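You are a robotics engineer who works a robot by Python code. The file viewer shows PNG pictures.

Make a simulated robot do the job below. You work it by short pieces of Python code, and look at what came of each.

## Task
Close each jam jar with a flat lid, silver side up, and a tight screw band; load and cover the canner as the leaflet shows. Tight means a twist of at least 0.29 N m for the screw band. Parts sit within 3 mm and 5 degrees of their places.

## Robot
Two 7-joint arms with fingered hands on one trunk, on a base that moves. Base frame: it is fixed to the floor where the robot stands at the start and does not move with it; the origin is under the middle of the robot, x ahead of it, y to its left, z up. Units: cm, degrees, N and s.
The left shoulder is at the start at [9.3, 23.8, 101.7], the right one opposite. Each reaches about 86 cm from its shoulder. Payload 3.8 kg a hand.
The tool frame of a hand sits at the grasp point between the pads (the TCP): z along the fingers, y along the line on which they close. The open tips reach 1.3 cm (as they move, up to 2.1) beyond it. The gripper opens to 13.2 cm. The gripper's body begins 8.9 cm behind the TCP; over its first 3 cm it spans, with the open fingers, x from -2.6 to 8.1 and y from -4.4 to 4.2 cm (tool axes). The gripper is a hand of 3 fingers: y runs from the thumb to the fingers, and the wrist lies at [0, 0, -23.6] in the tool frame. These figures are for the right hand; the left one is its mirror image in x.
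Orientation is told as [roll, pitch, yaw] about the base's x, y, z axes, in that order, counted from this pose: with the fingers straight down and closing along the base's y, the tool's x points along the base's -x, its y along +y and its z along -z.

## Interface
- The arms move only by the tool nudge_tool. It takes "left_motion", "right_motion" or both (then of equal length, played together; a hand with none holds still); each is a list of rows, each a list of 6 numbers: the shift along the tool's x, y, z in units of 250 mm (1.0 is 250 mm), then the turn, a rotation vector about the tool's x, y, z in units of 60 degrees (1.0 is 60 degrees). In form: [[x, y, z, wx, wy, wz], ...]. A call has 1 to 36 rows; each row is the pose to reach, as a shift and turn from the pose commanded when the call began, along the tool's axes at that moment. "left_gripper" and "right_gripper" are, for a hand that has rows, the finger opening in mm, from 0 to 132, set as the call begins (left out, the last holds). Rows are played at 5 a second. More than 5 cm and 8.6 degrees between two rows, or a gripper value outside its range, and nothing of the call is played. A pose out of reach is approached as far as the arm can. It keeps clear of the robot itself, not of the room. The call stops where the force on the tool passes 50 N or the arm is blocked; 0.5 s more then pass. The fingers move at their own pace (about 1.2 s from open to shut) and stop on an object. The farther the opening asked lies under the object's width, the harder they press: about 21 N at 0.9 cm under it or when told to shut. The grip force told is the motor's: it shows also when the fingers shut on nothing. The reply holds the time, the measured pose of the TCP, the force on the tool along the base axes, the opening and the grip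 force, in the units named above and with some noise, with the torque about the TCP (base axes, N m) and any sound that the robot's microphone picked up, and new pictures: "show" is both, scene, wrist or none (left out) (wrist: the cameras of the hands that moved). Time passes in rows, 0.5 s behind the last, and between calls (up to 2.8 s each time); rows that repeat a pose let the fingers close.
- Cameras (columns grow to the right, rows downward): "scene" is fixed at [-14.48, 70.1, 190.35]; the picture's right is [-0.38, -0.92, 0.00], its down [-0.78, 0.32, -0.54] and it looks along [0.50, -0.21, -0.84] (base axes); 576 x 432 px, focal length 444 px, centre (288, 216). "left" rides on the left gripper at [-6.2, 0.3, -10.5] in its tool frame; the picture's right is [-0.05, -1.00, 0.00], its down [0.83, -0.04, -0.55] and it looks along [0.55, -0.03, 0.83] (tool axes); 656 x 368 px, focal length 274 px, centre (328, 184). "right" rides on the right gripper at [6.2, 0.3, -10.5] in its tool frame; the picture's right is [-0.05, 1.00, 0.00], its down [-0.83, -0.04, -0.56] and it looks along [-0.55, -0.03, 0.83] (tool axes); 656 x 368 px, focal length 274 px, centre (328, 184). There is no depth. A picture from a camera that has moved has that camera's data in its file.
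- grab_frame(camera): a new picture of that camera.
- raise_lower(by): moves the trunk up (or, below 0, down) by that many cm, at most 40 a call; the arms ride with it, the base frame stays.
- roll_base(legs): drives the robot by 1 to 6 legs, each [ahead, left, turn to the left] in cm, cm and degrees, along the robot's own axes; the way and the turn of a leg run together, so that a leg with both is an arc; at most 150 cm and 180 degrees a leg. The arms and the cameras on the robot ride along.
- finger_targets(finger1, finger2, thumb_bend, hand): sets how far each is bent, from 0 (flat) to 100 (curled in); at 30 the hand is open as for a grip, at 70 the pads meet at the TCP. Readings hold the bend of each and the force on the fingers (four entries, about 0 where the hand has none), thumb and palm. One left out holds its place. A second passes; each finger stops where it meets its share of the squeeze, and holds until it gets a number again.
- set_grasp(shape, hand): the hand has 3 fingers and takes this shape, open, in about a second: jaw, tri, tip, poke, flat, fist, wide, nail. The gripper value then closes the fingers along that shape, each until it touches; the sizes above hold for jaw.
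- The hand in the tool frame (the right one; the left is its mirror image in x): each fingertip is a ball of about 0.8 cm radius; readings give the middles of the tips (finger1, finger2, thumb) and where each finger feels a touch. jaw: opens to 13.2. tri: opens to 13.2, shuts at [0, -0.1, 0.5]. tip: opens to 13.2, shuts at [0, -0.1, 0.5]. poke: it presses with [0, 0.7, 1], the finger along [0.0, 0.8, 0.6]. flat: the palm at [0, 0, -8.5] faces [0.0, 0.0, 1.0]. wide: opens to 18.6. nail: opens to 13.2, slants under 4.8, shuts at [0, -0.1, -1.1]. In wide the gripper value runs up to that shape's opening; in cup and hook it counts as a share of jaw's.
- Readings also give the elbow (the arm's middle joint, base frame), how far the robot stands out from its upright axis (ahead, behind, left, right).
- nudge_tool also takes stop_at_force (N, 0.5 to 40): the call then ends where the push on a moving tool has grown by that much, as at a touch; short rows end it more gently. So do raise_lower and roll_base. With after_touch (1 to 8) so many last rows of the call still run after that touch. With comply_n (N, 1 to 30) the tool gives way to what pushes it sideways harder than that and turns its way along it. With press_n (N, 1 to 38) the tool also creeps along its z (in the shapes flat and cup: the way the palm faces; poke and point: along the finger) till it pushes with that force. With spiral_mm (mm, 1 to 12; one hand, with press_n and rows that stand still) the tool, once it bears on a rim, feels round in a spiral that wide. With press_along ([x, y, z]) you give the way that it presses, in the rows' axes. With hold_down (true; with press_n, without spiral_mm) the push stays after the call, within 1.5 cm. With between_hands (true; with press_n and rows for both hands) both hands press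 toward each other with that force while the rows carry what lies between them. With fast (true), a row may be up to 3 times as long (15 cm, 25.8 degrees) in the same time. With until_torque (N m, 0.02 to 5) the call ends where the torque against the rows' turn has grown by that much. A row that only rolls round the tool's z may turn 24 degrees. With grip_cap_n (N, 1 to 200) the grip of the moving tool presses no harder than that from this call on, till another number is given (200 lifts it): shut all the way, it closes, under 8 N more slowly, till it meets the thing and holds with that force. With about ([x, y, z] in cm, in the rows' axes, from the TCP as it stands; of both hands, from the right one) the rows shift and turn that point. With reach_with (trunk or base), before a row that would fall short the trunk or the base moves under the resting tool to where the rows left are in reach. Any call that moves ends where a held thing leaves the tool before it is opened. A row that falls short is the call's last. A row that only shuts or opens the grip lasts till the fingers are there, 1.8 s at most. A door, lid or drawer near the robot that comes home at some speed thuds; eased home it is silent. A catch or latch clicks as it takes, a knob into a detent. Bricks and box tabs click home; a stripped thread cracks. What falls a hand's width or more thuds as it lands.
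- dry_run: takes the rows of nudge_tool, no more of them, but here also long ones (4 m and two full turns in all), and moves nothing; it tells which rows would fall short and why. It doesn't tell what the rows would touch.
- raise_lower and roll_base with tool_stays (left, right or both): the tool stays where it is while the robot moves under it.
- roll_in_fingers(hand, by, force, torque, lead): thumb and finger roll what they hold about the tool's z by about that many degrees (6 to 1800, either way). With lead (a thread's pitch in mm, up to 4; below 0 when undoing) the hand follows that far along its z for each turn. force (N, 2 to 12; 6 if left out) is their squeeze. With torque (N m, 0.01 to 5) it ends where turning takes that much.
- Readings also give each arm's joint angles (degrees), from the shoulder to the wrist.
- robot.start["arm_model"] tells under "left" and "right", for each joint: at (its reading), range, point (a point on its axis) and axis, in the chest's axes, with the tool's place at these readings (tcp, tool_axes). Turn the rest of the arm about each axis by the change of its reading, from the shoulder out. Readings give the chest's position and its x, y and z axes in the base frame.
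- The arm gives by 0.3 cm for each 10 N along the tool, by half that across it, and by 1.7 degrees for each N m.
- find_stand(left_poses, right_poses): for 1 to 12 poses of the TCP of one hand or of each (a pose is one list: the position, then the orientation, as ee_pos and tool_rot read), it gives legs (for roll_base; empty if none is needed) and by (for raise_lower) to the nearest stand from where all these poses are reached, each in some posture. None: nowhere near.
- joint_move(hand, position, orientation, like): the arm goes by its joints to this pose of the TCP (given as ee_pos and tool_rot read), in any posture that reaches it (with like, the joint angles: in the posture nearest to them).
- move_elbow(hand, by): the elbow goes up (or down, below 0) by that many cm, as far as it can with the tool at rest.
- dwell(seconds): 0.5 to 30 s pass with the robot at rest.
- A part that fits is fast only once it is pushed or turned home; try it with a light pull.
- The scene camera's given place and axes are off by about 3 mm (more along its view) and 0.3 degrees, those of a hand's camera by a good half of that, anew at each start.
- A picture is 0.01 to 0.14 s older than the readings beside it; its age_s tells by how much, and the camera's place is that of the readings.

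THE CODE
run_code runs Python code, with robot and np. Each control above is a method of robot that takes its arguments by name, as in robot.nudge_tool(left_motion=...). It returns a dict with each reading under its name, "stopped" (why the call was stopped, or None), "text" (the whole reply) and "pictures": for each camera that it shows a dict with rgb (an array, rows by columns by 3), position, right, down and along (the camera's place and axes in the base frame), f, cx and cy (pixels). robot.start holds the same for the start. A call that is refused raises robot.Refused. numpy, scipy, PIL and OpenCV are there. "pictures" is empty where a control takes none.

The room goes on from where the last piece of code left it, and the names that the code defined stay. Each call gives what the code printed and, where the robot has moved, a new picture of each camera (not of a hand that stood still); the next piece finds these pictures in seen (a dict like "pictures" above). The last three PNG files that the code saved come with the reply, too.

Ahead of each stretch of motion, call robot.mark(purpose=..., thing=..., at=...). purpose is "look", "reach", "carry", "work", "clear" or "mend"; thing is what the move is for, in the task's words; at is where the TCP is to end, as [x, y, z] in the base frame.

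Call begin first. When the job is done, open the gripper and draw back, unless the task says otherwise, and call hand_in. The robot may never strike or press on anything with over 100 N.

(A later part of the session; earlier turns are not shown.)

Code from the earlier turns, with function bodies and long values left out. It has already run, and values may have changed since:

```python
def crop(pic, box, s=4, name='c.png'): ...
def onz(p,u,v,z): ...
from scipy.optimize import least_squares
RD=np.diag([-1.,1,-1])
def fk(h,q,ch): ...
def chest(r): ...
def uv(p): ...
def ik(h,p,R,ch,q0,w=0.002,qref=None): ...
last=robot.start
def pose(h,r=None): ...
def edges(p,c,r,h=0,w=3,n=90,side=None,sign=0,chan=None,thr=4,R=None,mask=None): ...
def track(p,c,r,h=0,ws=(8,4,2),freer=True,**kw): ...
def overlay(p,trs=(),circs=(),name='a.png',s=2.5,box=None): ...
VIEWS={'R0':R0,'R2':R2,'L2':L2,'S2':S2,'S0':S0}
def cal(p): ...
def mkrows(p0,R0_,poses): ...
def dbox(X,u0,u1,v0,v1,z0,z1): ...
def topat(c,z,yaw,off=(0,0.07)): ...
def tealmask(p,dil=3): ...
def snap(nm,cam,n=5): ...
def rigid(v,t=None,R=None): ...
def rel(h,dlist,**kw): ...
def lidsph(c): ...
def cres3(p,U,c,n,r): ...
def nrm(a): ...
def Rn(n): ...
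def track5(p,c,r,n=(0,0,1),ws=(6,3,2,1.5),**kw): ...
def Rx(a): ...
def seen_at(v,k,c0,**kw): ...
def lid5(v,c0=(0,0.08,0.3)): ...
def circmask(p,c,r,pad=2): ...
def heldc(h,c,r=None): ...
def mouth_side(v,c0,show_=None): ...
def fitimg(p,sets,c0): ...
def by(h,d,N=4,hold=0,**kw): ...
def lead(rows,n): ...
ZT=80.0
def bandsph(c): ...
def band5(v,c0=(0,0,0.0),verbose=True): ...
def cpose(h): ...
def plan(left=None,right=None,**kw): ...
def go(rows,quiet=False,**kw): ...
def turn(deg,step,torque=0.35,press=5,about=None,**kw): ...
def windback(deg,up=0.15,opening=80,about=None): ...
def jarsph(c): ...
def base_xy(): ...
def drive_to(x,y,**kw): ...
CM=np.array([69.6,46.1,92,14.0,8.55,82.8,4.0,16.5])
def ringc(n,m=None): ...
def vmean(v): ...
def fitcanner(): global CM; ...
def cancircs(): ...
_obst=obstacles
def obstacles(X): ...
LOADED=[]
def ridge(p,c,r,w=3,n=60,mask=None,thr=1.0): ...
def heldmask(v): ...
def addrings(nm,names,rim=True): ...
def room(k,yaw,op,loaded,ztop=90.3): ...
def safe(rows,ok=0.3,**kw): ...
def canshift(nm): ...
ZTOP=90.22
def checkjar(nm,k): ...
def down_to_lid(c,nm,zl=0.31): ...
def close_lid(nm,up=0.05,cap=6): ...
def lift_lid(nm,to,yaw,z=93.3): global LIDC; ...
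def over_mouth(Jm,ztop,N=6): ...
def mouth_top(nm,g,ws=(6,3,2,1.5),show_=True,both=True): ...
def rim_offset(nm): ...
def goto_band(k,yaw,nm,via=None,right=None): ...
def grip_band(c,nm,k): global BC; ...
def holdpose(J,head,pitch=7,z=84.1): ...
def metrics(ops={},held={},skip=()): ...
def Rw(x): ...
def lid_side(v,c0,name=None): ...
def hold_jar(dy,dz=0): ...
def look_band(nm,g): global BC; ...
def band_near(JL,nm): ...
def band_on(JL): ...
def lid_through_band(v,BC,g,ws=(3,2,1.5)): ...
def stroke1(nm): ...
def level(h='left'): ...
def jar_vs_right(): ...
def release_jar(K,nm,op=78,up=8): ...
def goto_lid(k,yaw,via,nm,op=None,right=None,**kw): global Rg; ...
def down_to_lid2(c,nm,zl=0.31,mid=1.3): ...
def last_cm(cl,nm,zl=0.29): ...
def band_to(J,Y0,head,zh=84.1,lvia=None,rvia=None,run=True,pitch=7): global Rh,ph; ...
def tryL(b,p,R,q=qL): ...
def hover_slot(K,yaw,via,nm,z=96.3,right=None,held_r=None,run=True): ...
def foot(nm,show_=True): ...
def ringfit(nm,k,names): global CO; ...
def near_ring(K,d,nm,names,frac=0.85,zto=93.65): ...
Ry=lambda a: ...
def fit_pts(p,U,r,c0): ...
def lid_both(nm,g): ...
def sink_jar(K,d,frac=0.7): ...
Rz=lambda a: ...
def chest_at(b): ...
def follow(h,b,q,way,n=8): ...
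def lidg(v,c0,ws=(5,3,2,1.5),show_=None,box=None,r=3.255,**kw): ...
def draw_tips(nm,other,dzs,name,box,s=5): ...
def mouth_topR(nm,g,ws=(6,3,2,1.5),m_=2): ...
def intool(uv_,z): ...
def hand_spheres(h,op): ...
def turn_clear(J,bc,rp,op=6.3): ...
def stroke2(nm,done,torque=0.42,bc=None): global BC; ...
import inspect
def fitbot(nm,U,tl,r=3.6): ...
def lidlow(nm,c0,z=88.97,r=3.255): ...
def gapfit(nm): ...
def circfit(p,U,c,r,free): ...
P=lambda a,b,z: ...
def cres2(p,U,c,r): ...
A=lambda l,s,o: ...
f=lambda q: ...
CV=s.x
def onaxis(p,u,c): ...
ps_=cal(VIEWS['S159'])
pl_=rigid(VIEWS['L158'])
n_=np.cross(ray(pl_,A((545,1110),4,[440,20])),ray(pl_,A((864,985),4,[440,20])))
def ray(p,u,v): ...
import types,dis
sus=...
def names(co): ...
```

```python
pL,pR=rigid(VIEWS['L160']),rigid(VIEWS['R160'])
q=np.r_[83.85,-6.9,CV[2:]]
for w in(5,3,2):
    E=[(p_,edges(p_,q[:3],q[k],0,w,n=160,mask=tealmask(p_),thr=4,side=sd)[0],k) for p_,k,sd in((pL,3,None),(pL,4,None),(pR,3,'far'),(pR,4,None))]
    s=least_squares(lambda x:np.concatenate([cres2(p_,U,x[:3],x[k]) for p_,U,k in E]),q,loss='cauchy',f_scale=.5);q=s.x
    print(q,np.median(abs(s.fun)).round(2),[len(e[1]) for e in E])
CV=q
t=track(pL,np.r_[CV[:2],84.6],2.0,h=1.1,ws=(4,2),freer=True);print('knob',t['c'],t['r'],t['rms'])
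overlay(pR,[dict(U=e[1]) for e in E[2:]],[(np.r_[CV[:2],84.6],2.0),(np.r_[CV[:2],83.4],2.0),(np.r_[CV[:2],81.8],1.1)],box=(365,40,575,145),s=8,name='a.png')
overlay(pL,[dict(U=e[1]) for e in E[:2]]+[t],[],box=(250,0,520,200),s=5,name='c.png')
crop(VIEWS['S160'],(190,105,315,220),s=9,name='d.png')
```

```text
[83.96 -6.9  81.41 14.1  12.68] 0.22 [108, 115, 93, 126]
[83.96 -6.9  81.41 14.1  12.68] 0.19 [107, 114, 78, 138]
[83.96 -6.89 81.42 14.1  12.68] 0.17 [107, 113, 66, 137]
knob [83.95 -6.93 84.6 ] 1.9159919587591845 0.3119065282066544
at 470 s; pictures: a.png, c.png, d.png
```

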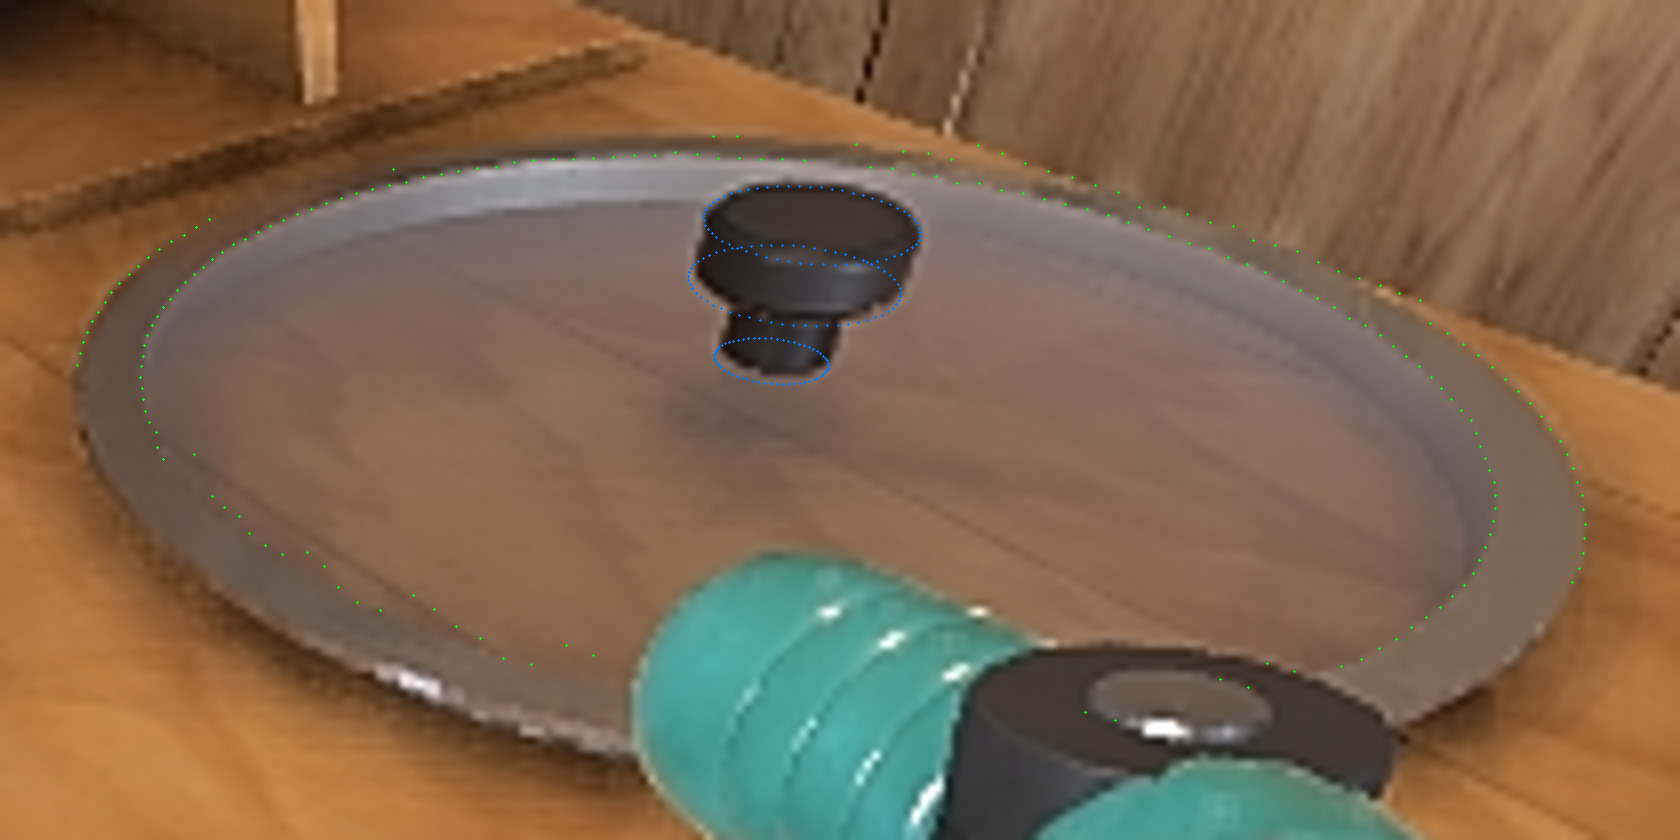

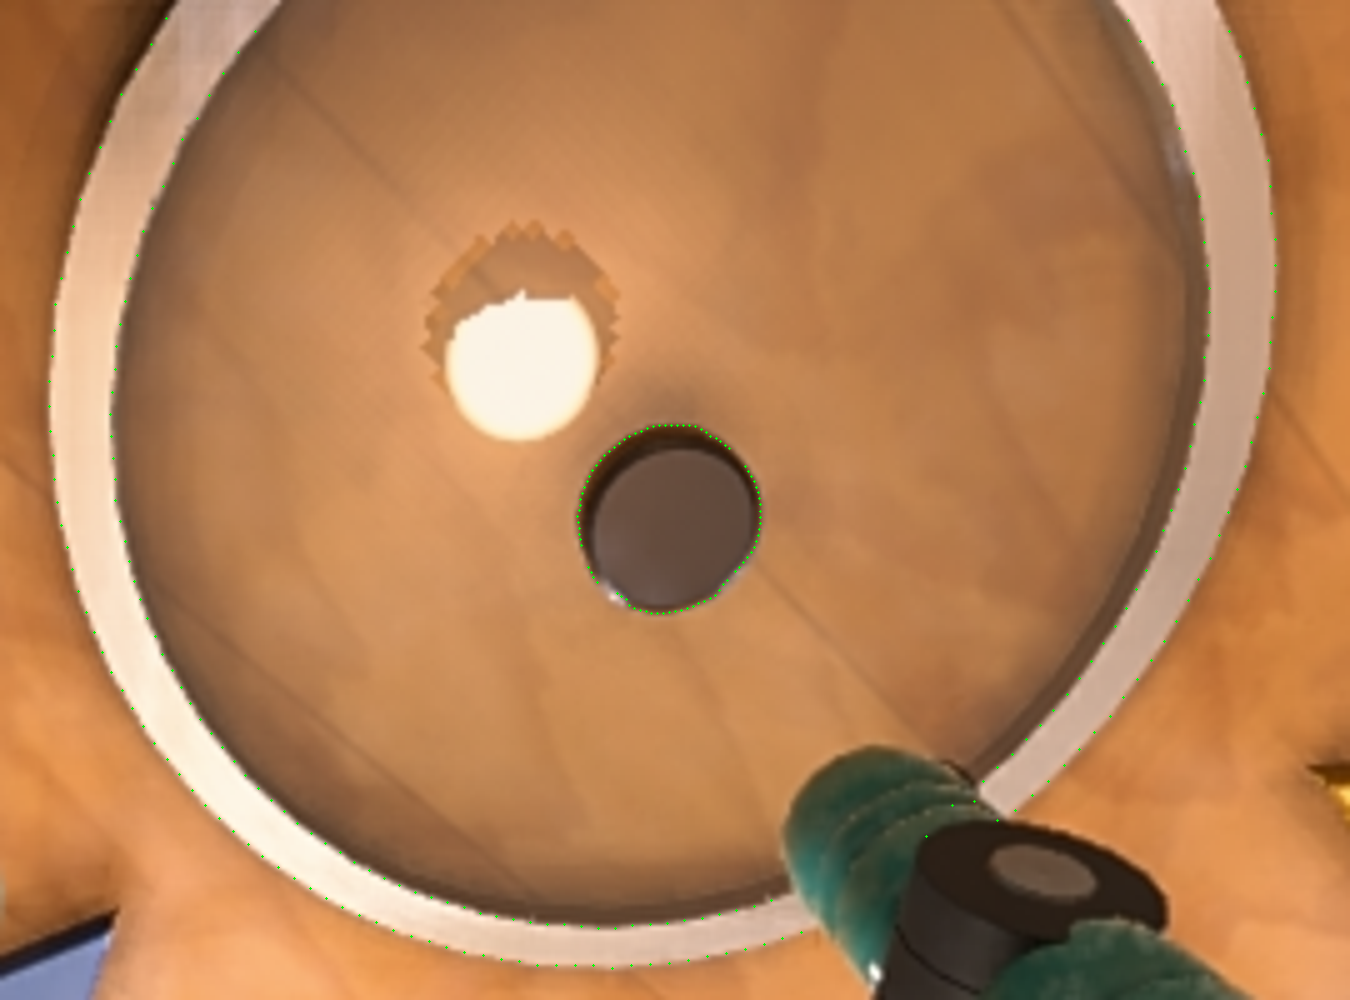

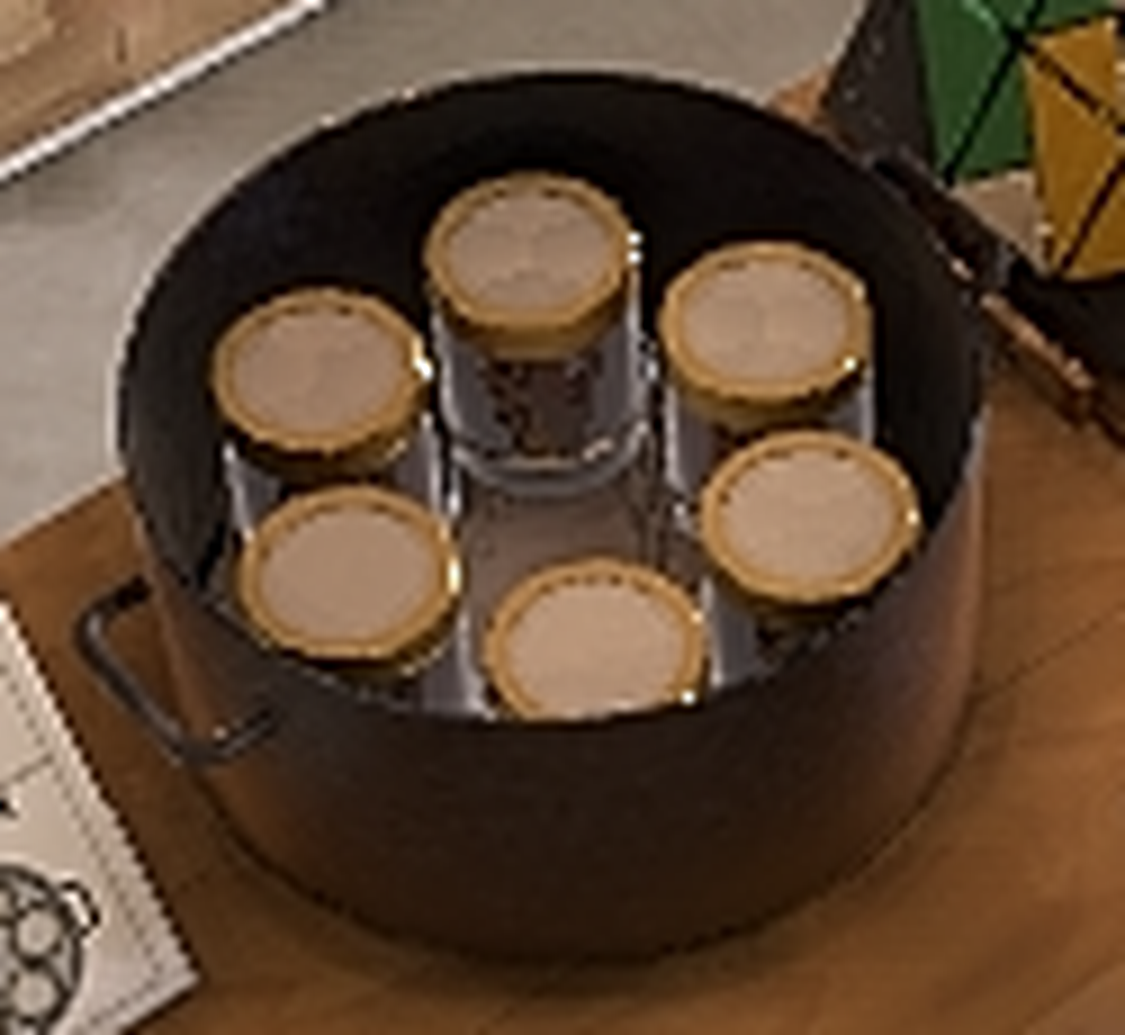

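```python
YC=56.4
p0,R0=cpose('left');ph,Rh=topat(CV,88.3,YC,(-0.03,-0.1))
way=[(ph,Rh),(ph+[0,0,-3.8],Rh),(np.array([82.5,-9,95]),Rh),(np.array([79,-8,107]),Rh),(np.array([72,25,107.5]),Rh),(np.r_[CM[:2],106],Rh),(np.r_[CM[:2],96.5],Rh)]
ch_=chest(last);q=np.array(last['left_joint angles'],float);pa=p0
for pb,Rb in way:
    for s_ in np.linspace(0,1,8): q,e=ik('left',pa+(pb-pa)*s_,Rb,ch_,q)
    pa=pb;print(np.round(pb,1),np.round(q),round(e,2),np.round(fk('left',q,ch_)[2][3]))
print(robot.dry_run(left_motion=mkrows(p0,R0,way))['text'])
```

```text
[83.9 -6.9 88.3] [100.  37. -71.  71. -94.  89.  22.] 0.0 [ 65.  16. 113.]
[83.9 -6.9 84.5] [ 97.  35. -72.  70. -96.  86.  22.] 0.0 [ 64.  16. 111.]
[82.5 -9.  95. ] [105.  36. -68.  73. -90.  95.  26.] 0.0 [ 65.  15. 116.]
[ 79  -8 107] [115.  42. -63.  78. -82. 106.  30.] 0.0 [ 64.  16. 122.]
[ 72.   25.  107.5] [ 97.  92. -56.  98. -74. 106.   0.] 0.0 [ 47.  38. 122.]
[ 68.6  46.3 106. ] [ 88. 105. -60.  74. -77. 101. -39.] 0.0 [ 40.  41. 123.]
[68.6 46.3 96.5] [ 78. 106. -67.  80. -73.  84. -38.] 0.0 [ 39.  41. 122.]
every row is in reach
left fingertips at the last pose, as now bent (base frame): [[65.1, 49.9, 96.1], [63.8, 47.9, 96.1], [72.1, 43.9, 96.2]]
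at 470 s; pictures: scene
```

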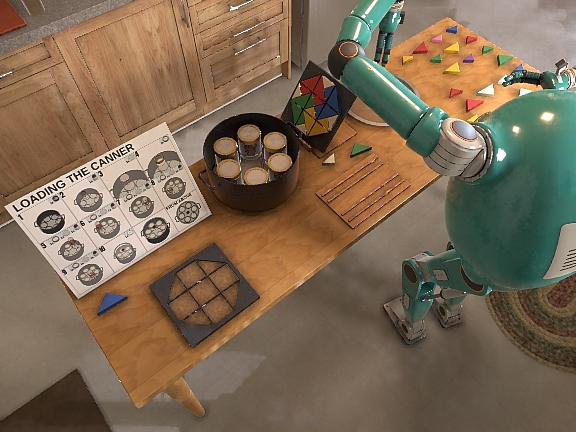

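```python
KO=(-0.05,0.0)
ph,Rh=topat(CV,88.3,YC,KO)
rows=plan(left=[(ph+[-0.6,0.6,6],Rh),(ph,Rh)],vmax=3.0,blend=1.0)
robot.mark(purpose='reach',thing='canner cover',at=[float(ph[0]),float(ph[1]),84.5])
r=go(rows,left_gripper=62)
snap('L161','left',8);snap('R161','right',8)
pL,pR=rigid(VIEWS['L161']),rigid(VIEWS['R161'])
def coverfit(p,c,tilt=False,ws=(6,3,2),rr=(14.1,12.68),mask=None,thr=4):
    x=np.r_[c,0,0].astype(float);m=tealmask(p) if mask is None else mask
    for w in ws:
        Rr_=Rn(nrm(x[3:]));E=[edges(p,x[:3],r_,0,w,n=240,mask=m,thr=thr,R=Rr_)[0] for r_ in rr]
        g=lambda q:np.concatenate([cres3(p,U,q[:3],nrm(q[3:]),r_) for U,r_ in zip(E,rr) if len(U)]+[q[3:]*(1 if tilt else 1e4)])
        s=least_squares(g,x,loss='cauchy',f_scale=.5 if w<=3 else 1.5);x=s.x
    print(' cover',x[:3],'tilt',np.degrees(x[3:]),np.median(abs(s.fun)).round(2),[len(U) for U in E]);return x,[dict(U=U) for U in E]
x,tr=coverfit(pL,CV[:3])
t=track(pL,np.r_[CV[:2],84.6],1.93,h=1.05,ws=(6,3,2),freer=True);print('knob',t['c'],t['r'],t['rms'])
overlay(pL,tr+[t],[],s=2.5)
```

```text
t=471.4 stopped=None
 left: p=[83.86, -6.74, 88.43] rot=[0.0, -0.2, 56.8] F=[0.9, -0.4, -1.1] T=[-0.03, 0.0, 0.01] open=6.13 grip=0.1
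   q=[99.6, 36.5, -70.8, 70.8, -93.7, 89.4, 22.2] elbow=[64.15, 16.27, 112.56]
  extra {"left joints allow a turn about the tool's z of": [190.0, -150.0]}
 cover [84.   -6.89 81.27] tilt [0. 0.] 0.21 [123, 125]
knob [84.01 -6.89 84.6 ] 1.928407554836347 0.25567391774268466
at 471 s; pictures: scene, left, a.png
```

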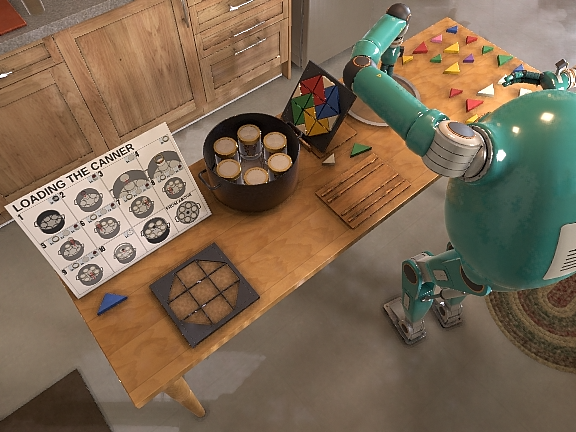

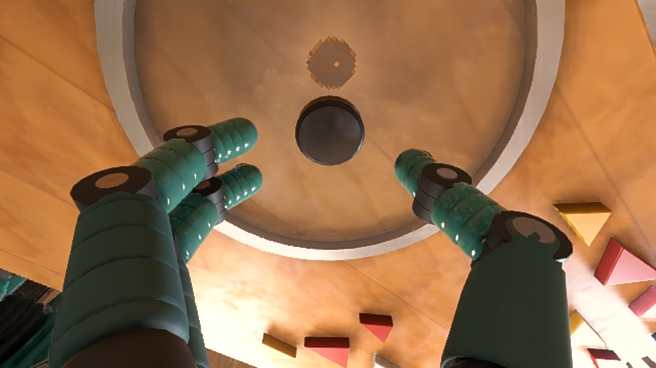

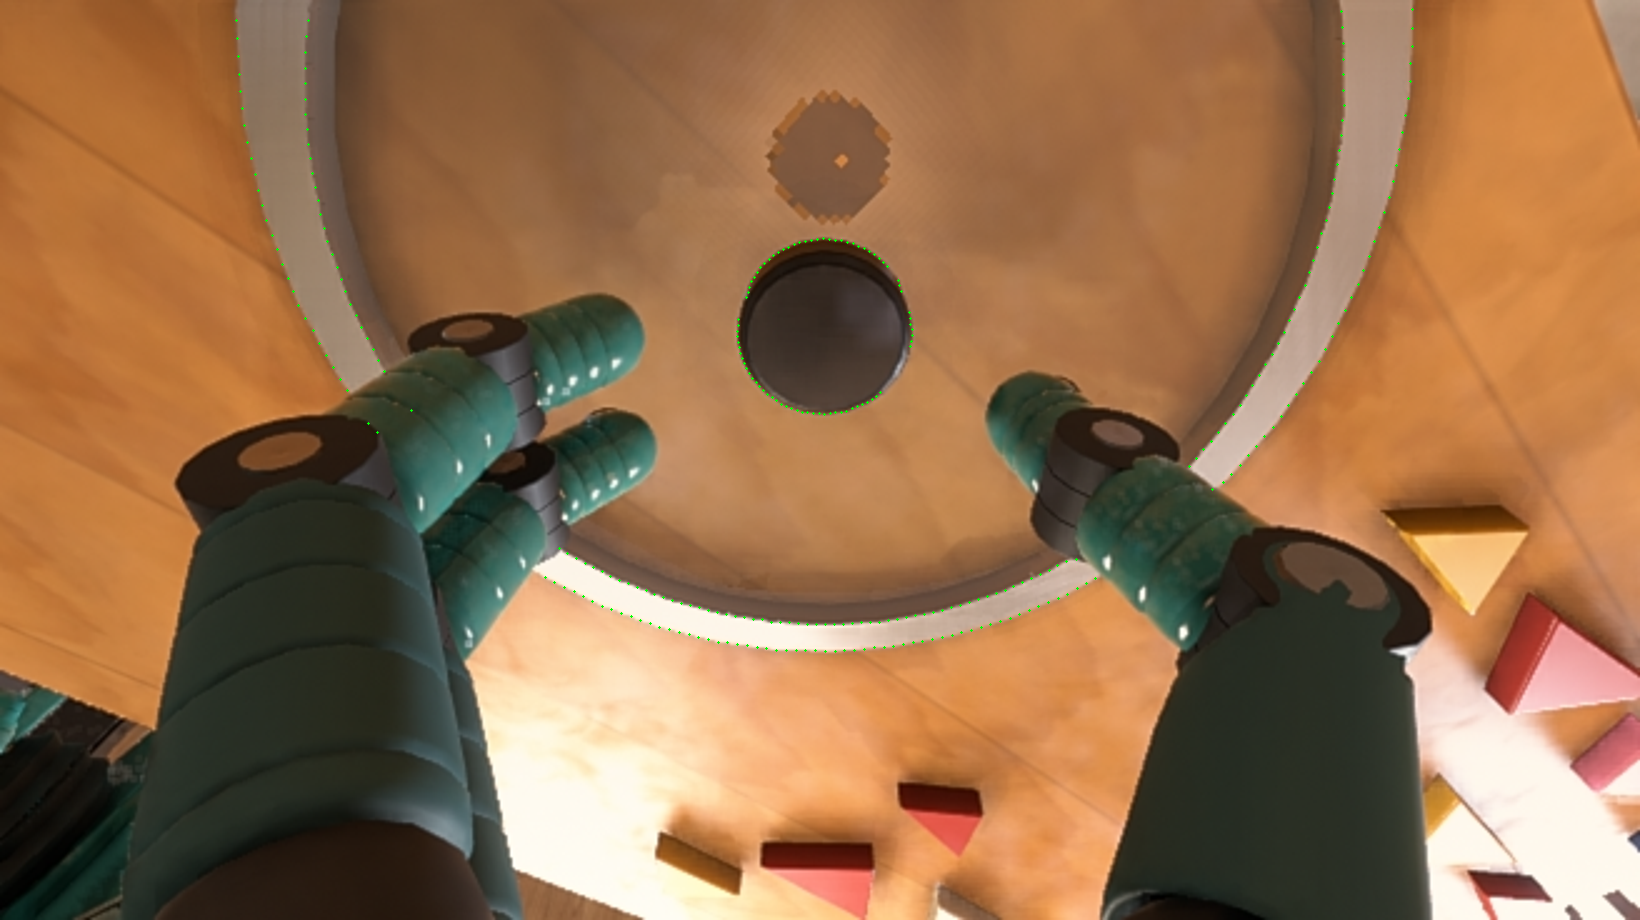

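```python
p0,Rc=cpose('left');pg=np.r_[x[:2],x[2]+3.0]-Rc@np.r_[KO,0]
rows=plan(left=[(np.r_[pg[:2],p0[2]-2],Rc),(pg,Rc)],vmax=1.2,blend=0.5)
r=go(rows,left_gripper=54,stop_at_force=6)
snap('L162','left',8);snap('R162','right',8)
pL=rigid(VIEWS['L162']);x,tr=coverfit(pL,x[:3]);t0,R=pose('left');print('cover in tool',R.T@(x[:3]-t0),r['left_fingertips'])
crop(VIEWS['R162'],(400,30,530,105),s=10,name='c.png')
```

```text
t=473.5 stopped=None
 left: p=[84.02, -6.94, 84.22] rot=[0.0, -0.2, 56.8] F=[-0.5, 0.3, 0.0] T=[-0.03, 0.02, 0.0] open=5.36 grip=0.1
   q=[96.6, 34.3, -72.4, 68.4, -96.0, 85.7, 21.3] elbow=[64.15, 15.18, 110.25]
  extra {"left joints allow a turn about the tool's z of": [190.0, -150.0]}
 cover [83.97 -6.84 81.2 ] tilt [0. 0.] 0.24 [119, 116]
cover in tool [-0.05  0.09  3.02] [[-1.23, 3.48, 0.42], [1.15, 3.51, 0.54], [0.06, -3.63, 0.41]]
at 474 s; pictures: scene, left, c.png
```

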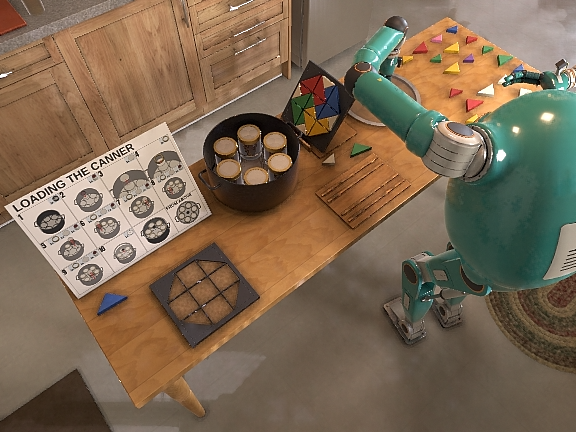

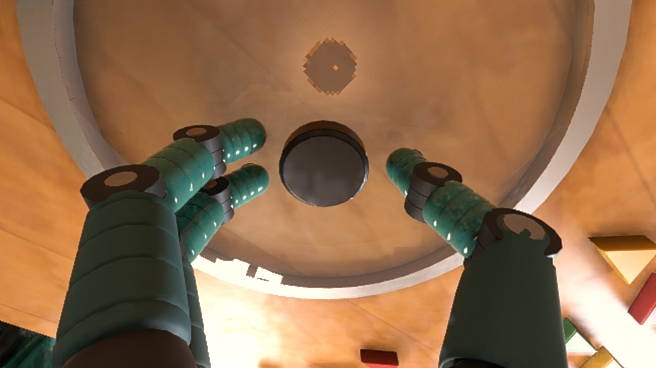

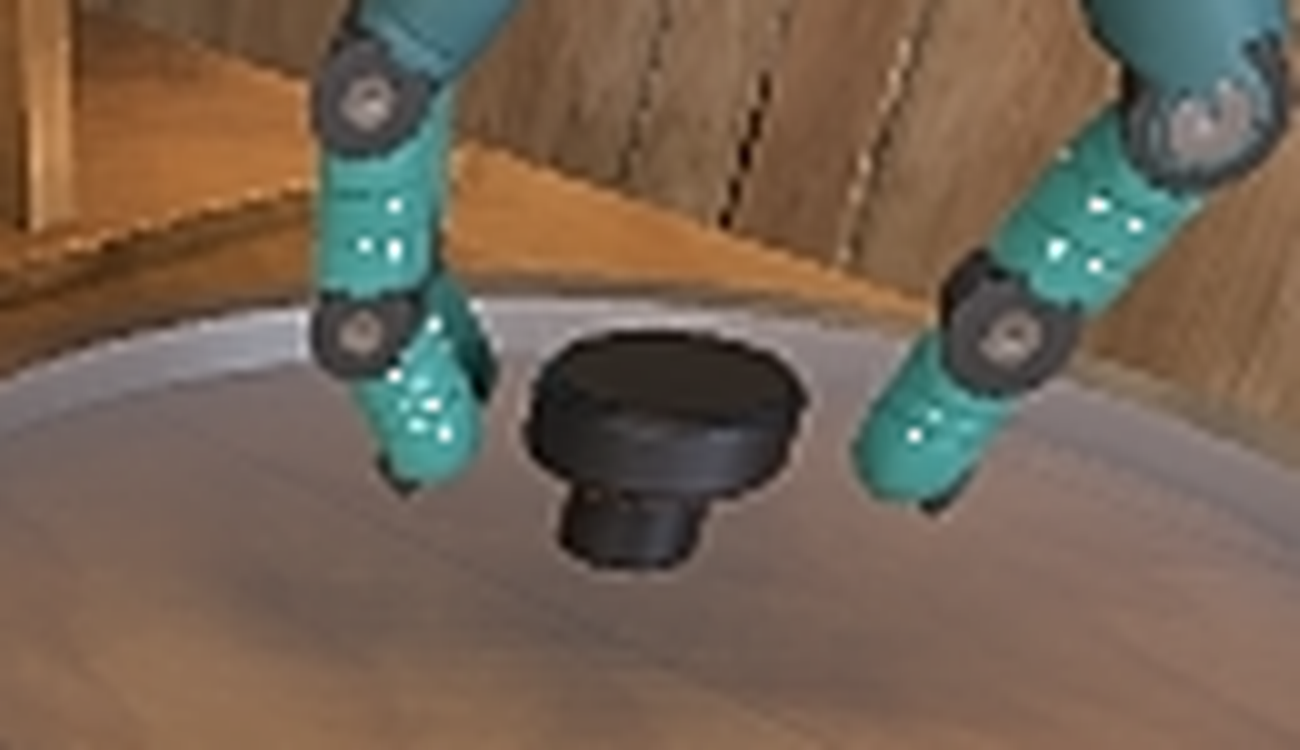

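```python
r=rel('left',[[0,0.03,0]]*3,left_gripper=20);print(r['left_finger forces'],r['left_fingertips'])
snap('L163','left',6);pL=rigid(VIEWS['L163']);x,tr=coverfit(pL,x[:3],tilt=True);t0,R=pose('left');print('cover in tool',R.T@(x[:3]-t0))
```

```text
t=474.9 stopped=None
 left: p=[84.05, -6.93, 84.18] rot=[0.0, -0.2, 56.8] F=[-0.7, 0.7, -0.3] T=[0.03, 0.02, -0.04] open=3.08 grip=21.1
   q=[96.5, 34.3, -72.4, 68.3, -96.0, 85.7, 21.2] elbow=[64.15, 15.18, 110.25]
  extra {'left_mean force': [0.64, -0.16, -0.3], 'left_touch': [[-0.9, 1.9, 0.48], [1.06, 1.87, 0.45], [-0.06, -1.74, 0.35]], 'right_mean force': [-0.01, -0.03, 0.2], "left joints allow a turn about the tool's z of": [190.0, -150.0]}
[9.1, 11.0, 0.1, 0.0, 20.2, 0.0] [[-1.15, 2.29, 0.52], [1.14, 2.38, 0.5], [-0.02, -2.4, 0.38]]
 cover [84.02 -6.83 81.2 ] tilt [0.12 0.07] 0.29 [117, 119]
cover in tool [-0.06  0.08  2.98]
at 475 s; pictures: scene, left
```

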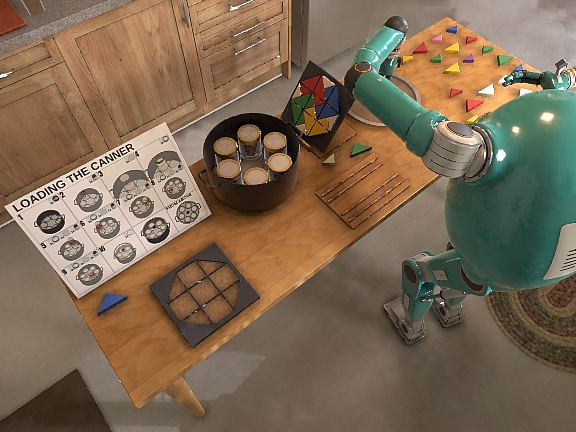

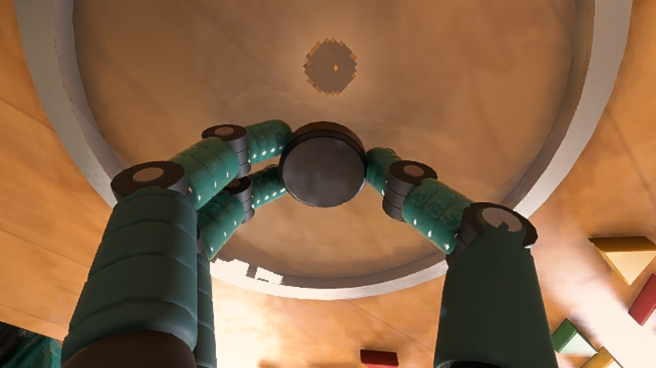

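```python
robot.mark(purpose='carry',thing='canner cover',at=[float(CM[0]),float(CM[1]),96.6])
p0,Rc=cpose('left')
r=go({'left_motion':mkrows(p0,Rc,[(p0+[0,0,z],Rc) for z in(0.25,0.7,1.3,1.9,2.3)])});print(r['left_finger forces'])
def covertool(nm,c0):
    p=rigid(VIEWS[nm],np.zeros(3),RD);x,tr=coverfit(p,RD@np.array(c0),tilt=True);c=RD@x[:3];n=RD@nrm(x[3:]);print(' in tool',c,'tilt',np.degrees(n[:2]));return c,n,tr
snap('L164','left',6);CC,n,tr=covertool('L164',[-0.06,0.08,3.0])
snap('R164','right',6);crop(VIEWS['R164'],(365,30,575,135),s=7,name='c.png')
```

```text
t=476.3 stopped=None
 left: p=[84.08, -6.75, 86.6] rot=[0.0, -0.2, 56.8] F=[0.1, -0.2, -6.1] T=[0.01, -0.06, 0.01] open=3.08 grip=20.9
   q=[98.3, 35.6, -71.5, 69.8, -94.8, 87.7, 21.8] elbow=[64.5, 15.78, 111.71]
  extra {'left_touch': [[-0.86, 1.87, 0.48], [1.06, 1.96, 0.6], [-0.05, -1.82, 0.35]], "left joints allow a turn about the tool's z of": [190.0, -150.0]}
[8.8, 10.4, 0.0, 0.0, 18.8, 0.0]
 cover [ 0.06  0.05 -3.03] tilt [-0.01  0.62] 0.28 [116, 109]
 in tool [-0.06  0.05  3.03] tilt [0.01 0.62]
at 476 s; pictures: scene, left, c.png
```

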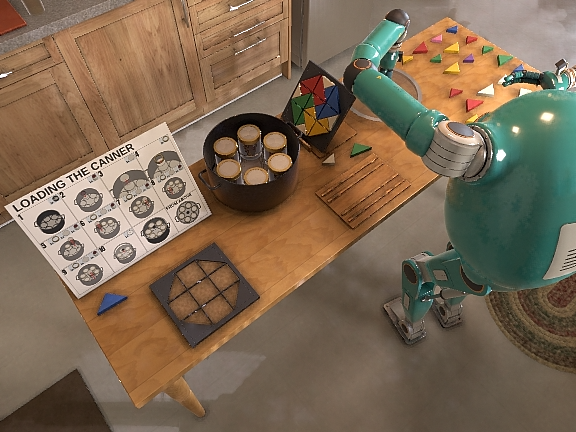

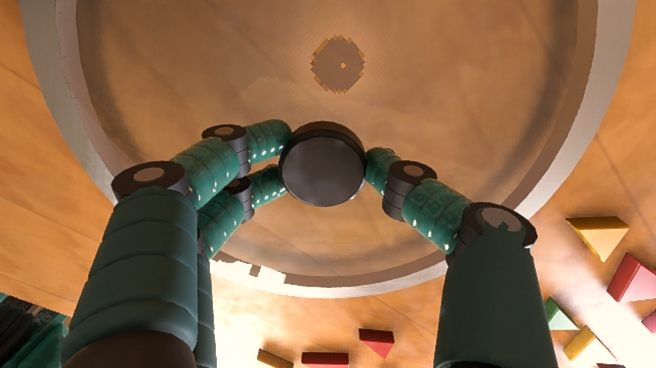

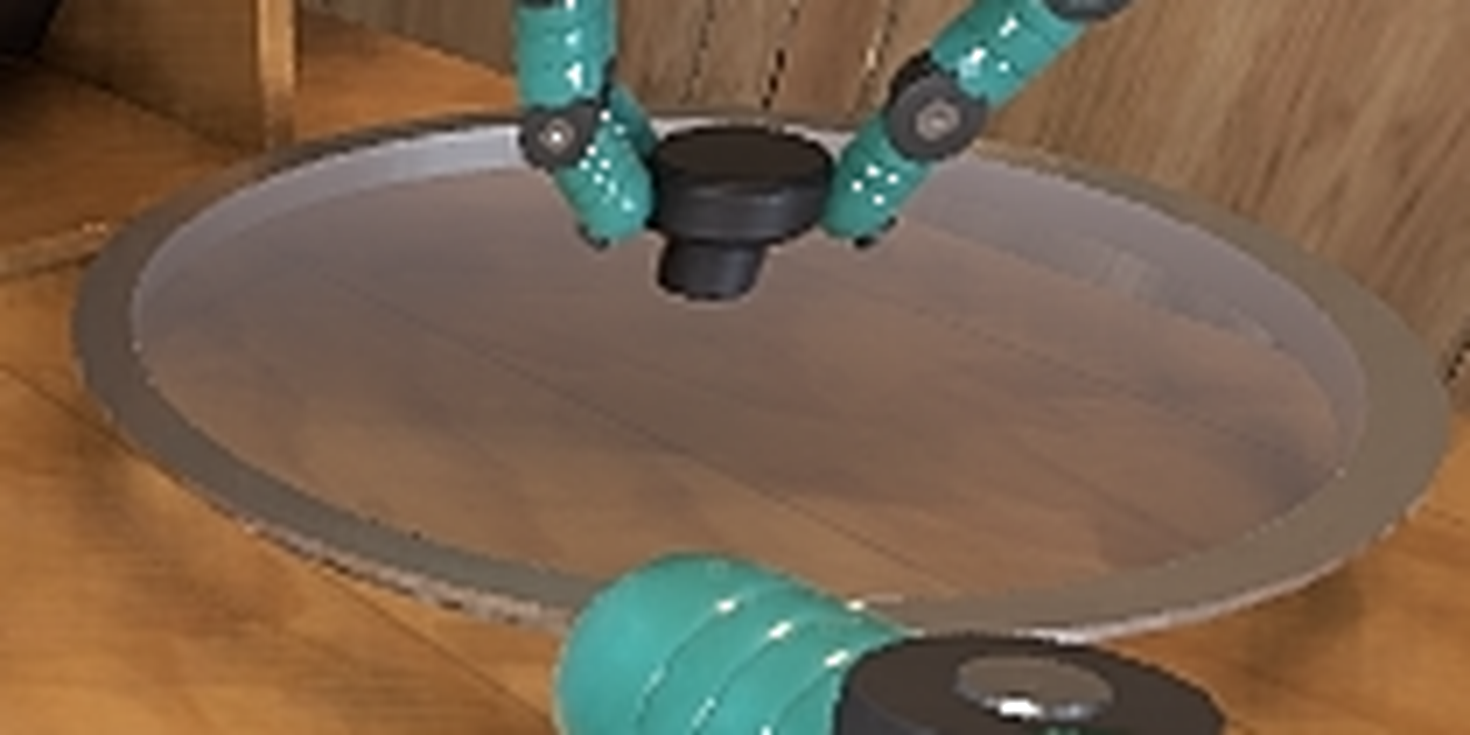

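```python
def coversph(c): return np.array([[c[0]+r_*np.cos(a),c[1]+r_*np.sin(a),c[2]+z,k] for a in np.arange(72)*np.pi/36 for r_,z,k in((13.8,0.15,0.35),(13.1,1.0,0.35),(9,0,.3),(5,0,.3))])
_ob2=obstacles
def obstacles(X):
    o=_ob2(X);o.pop('cover');o['stand']=np.minimum(o['stand'],dbox(X,70,95,-11,-4,ZT,100));return o
p0,Rc=cpose('left');cT=CM[:2]+[-0.03,-0.1]
pe=np.r_[cT,99.6]-Rc@np.r_[CC[:2],0]
way=[(np.array([82.5,-7.8,95]),Rc),(np.array([79.5,-7.8,104]),Rc),(np.array([77.5,-2,108.2]),Rc),(np.array([73,22,108.2]),Rc),(np.r_[pe[:2]+[0.8,-4],107.5],Rc),(np.r_[pe[:2],104],Rc),(pe,Rc)]
rows=plan(left=way,vmax=2.7,blend=1.0);print(len(rows['left_motion']))
print(safe(rows,held={'left':coversph(CC)},lim=6))
print(np.round([p_ for p_,_ in plan.poses['left']],1))
```

```text
36
 clear left {'table': (3.0, 1), 'stand': (3.0, 9), 'leaflet': (0.9, 36), 'canner': (1.9, 36), 'in_BL': (5.1, 36), 'in_BR': (5.1, 36), 'in_L': (5.1, 36), 'in_R': (5.1, 36), 'in_FL': (5.1, 36), 'in_FR': (5.1, 36)}
 hands apart 20.2 9
True
[[ 83.9  -6.8  87.4]
 [ 83.7  -7.   88.5]
 [ 83.5  -7.1  89.7]
 [ 83.2  -7.3  91.3]
 [ 82.8  -7.6  93.2]
 [ 82.3  -7.7  95.3]
 [ 81.6  -7.8  97.6]
 [ 80.8  -7.8 100.1]
 [ 80.   -7.7 102.5]
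 [ 79.2  -6.8 104.5]
 [ 78.5  -4.9 106.1]
 [ 77.8  -2.9 107.4]
 [ 77.2  -0.5 108.1]
 [ 76.7   2.1 108.2]
 [ 76.3   4.6 108.2]
 [ 75.8   7.2 108.2]
 [ 75.3   9.8 108.2]
 [ 74.8  12.3 108.2]
 [ 74.3  14.9 108.2]
 [ 73.8  17.6 108.2]
 [ 73.4  20.1 108.2]
 [ 72.9  22.7 108.2]
 [ 72.4  25.2 108.1]
 [ 72.   27.8 108. ]
 [ 71.5  30.4 107.9]
 [ 71.   33.  107.8]
 [ 70.6  35.6 107.7]
 [ 70.1  38.2 107.6]
 [ 69.6  40.7 107.5]
 [ 69.3  42.8 106.7]
 [ 68.9  44.5 105.4]
 [ 68.7  45.5 104.1]
 [ 68.6  46.  102.7]
 [ 68.6  46.2 101.4]
 [ 68.6  46.2 100.4]
 [ 68.6  46.2  99.6]]
at 476 s; pictures: scene
```

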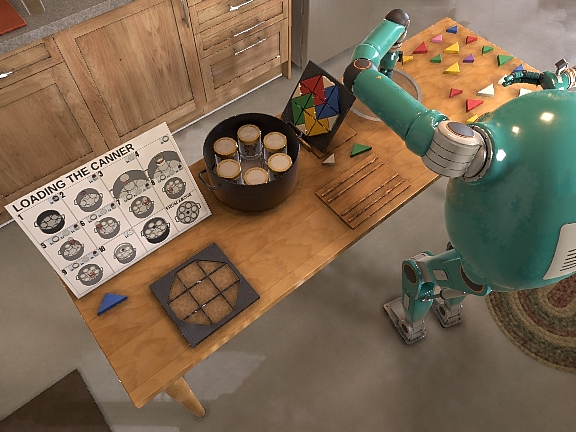

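```python
ps_=cal(VIEWS['S160'])
overlay(ps_,[],[(CM[:3],CM[3]),(np.r_[cT,96.6],14.1)],box=(120,100,320,240),s=7,name='a.png')
print(uv(onz(ps_,212.5,215,80)),uv(onz(ps_,77,298,80)))
for z in(92,95,98,101,104): print(z,uv(onz(ps_,167,122,z)),uv(onz(ps_,5,207,z)))
print(uv(CM[:3]))
```

```text
[75.08 43.38] [75.98 85.67]
92 [104.32  38.22] [104.55  87.75]
95 [101.32  39.23] [101.54  87.25]
98 [98.33 40.24] [98.54 86.75]
101 [95.33 41.25] [95.53 86.25]
104 [92.33 42.26] [92.53 85.75]
[78.94 24.94]
at 476 s; pictures: a.png
```

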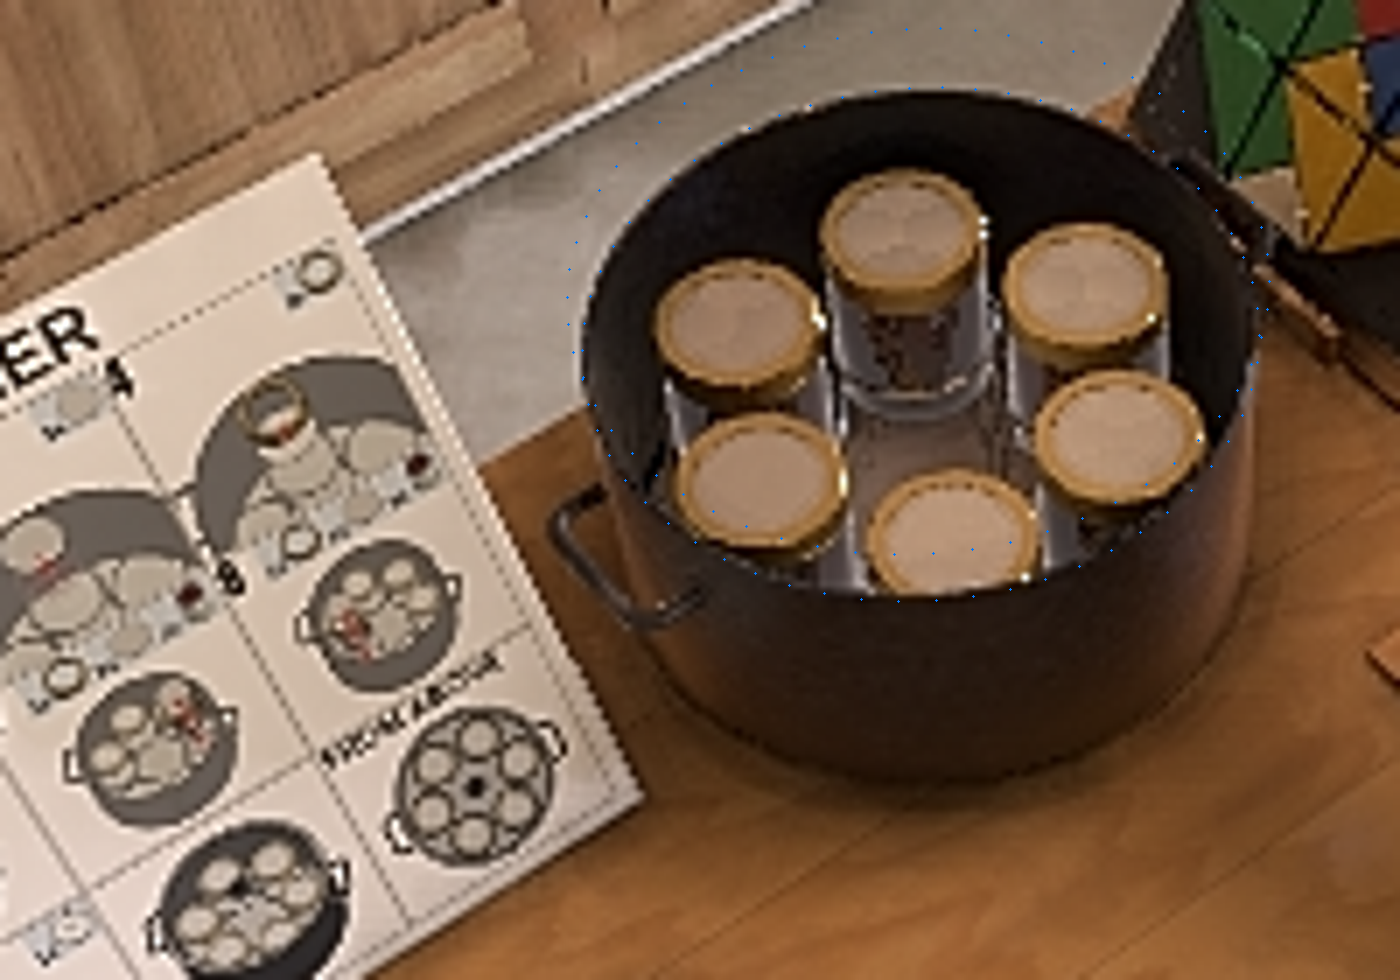

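```python
r=go(rows);print(r['left_finger forces'])
snap('L165','left',10);snap('S165','scene',8);snap('R165','right',8)
CC,n,tr=covertool('L165',CC);print('cover at',heldc('left',CC))
overlay(rigid(VIEWS['L165']),tr,[(CM[:3],CM[3])]+[(np.r_[ringc(k)[:2],ZTOP],2.785) for k in LOADED],s=2.5)
```

```text
t=483.9 stopped=None
 left: p=[68.45, 46.2, 99.49] rot=[-0.1, -0.2, 56.8] F=[0.1, 0.8, -6.2] T=[0.0, -0.02, 0.01] open=2.99 grip=21.2
   q=[85.2, 106.6, -70.0, 80.1, -73.5, 88.5, -37.4] elbow=[38.67, 40.9, 122.45]
  extra {'left_touch': [[-0.87, 1.87, 0.49], [1.02, 1.99, 0.68], [0.07, -1.82, 0.35]], "left joints allow a turn about the tool's z of": [130.0, -210.0]}
[9.6, 10.5, 0.0, 0.0, 18.6, 0.0]
 cover [ 0.02  0.08 -3.1 ] tilt [-0.23  0.46] 0.29 [112, 113]
 in tool [-0.02  0.08  3.1 ] tilt [0.23 0.46]
cover at [68.41 46.26 96.39]
at 484 s; pictures: scene, left, a.png
```

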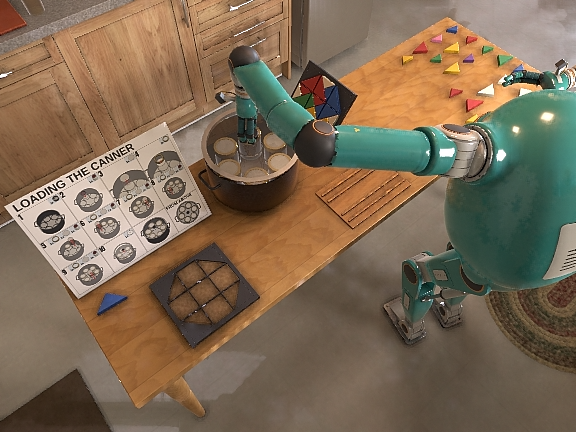

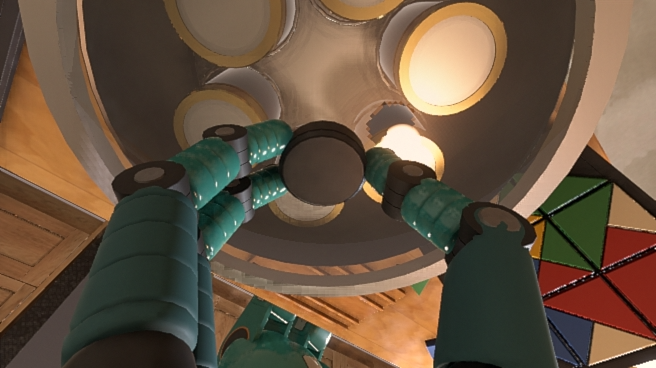

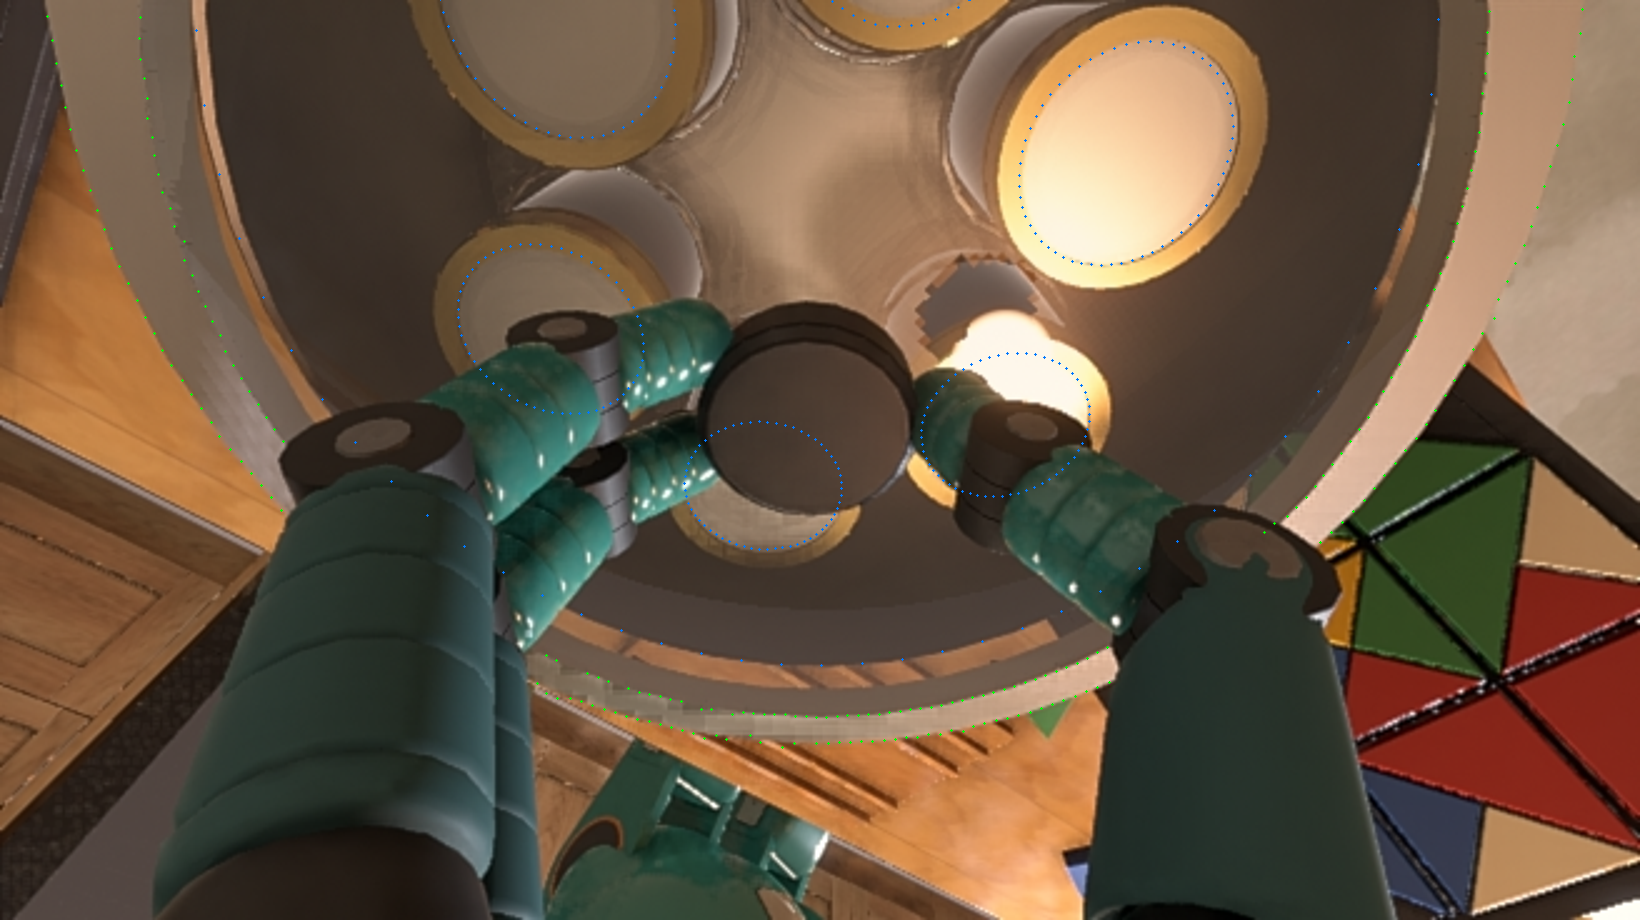

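```python
pL=rigid(VIEWS['L165']);m=tealmask(pL)
t=track(pL,CM[:3],CM[3],ws=(3,2,1.5),freer=False,n=300,sign=1,thr=5,mask=m);print('rim',t['c'],t['r'],t['n'],t['rms'])
t2=track(pL,CM[:3],CM[3],ws=(3,2,1.5),freer=True,n=300,sign=1,thr=5,mask=m);print('rim',t2['c'],t2['r'],t2['n'],t2['rms'])
ds=[]
for k in LOADED:
    try: tt=checkjar('L165',k);ds.append(tt['c'][:2]-ringc(k)[:2])
    except Exception as e: print(k,'not seen')
print(np.round(ds,2))
cc=heldc('left',CC)
overlay(pL,[t],[(cc-[0,0,1.25],13.1)],box=(40,0,656,300),s=2.7)
```

```text
rim [68.63 46.29 93.39] 13.897872732824998 93 0.39190528007746067
rim [68.61 46.41 93.39] 13.985305781589606 128 0.3065110625557201
 jar BL [74.73 52.62 90.22] 11 0.14 | 5dof [74.65 52.68 91.18] [-1.48  1.36] ring [74.53 52.54 83.92]
 jar BR [77.05 44.3  90.22] 90 0.17 | 5dof [77.03 44.31 90.27] [ 0.07 -0.72] ring [76.94 44.31 83.92]
 jar L [66.18 54.52 90.22] 43 0.24 | 5dof [66.16 54.52 90.23] [-1.59 -1.74] ring [66.2  54.57 83.92]
 jar R [70.97 38.09 90.22] 24 0.37 | 5dof [70.95 38.32 90.54] [ 1.38 -2.67] ring [71.02 38.11 83.92]
 jar FL [60.2  48.25 90.22] 44 0.2 | 5dof [60.54 48.28 90.86] [-2.94  1.35] ring [60.28 48.36 83.92]
 jar FR [62.64 40.   90.22] 36 0.14 | 5dof [63.69 41.33 91.49] [10.89 12.99] ring [62.69 40.13 83.92]
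[[ 0.19  0.08]
 [ 0.1  -0.01]
 [-0.02 -0.04]
 [-0.05 -0.01]
 [-0.08 -0.12]
 [-0.05 -0.14]]
at 484 s; pictures: a.png
```

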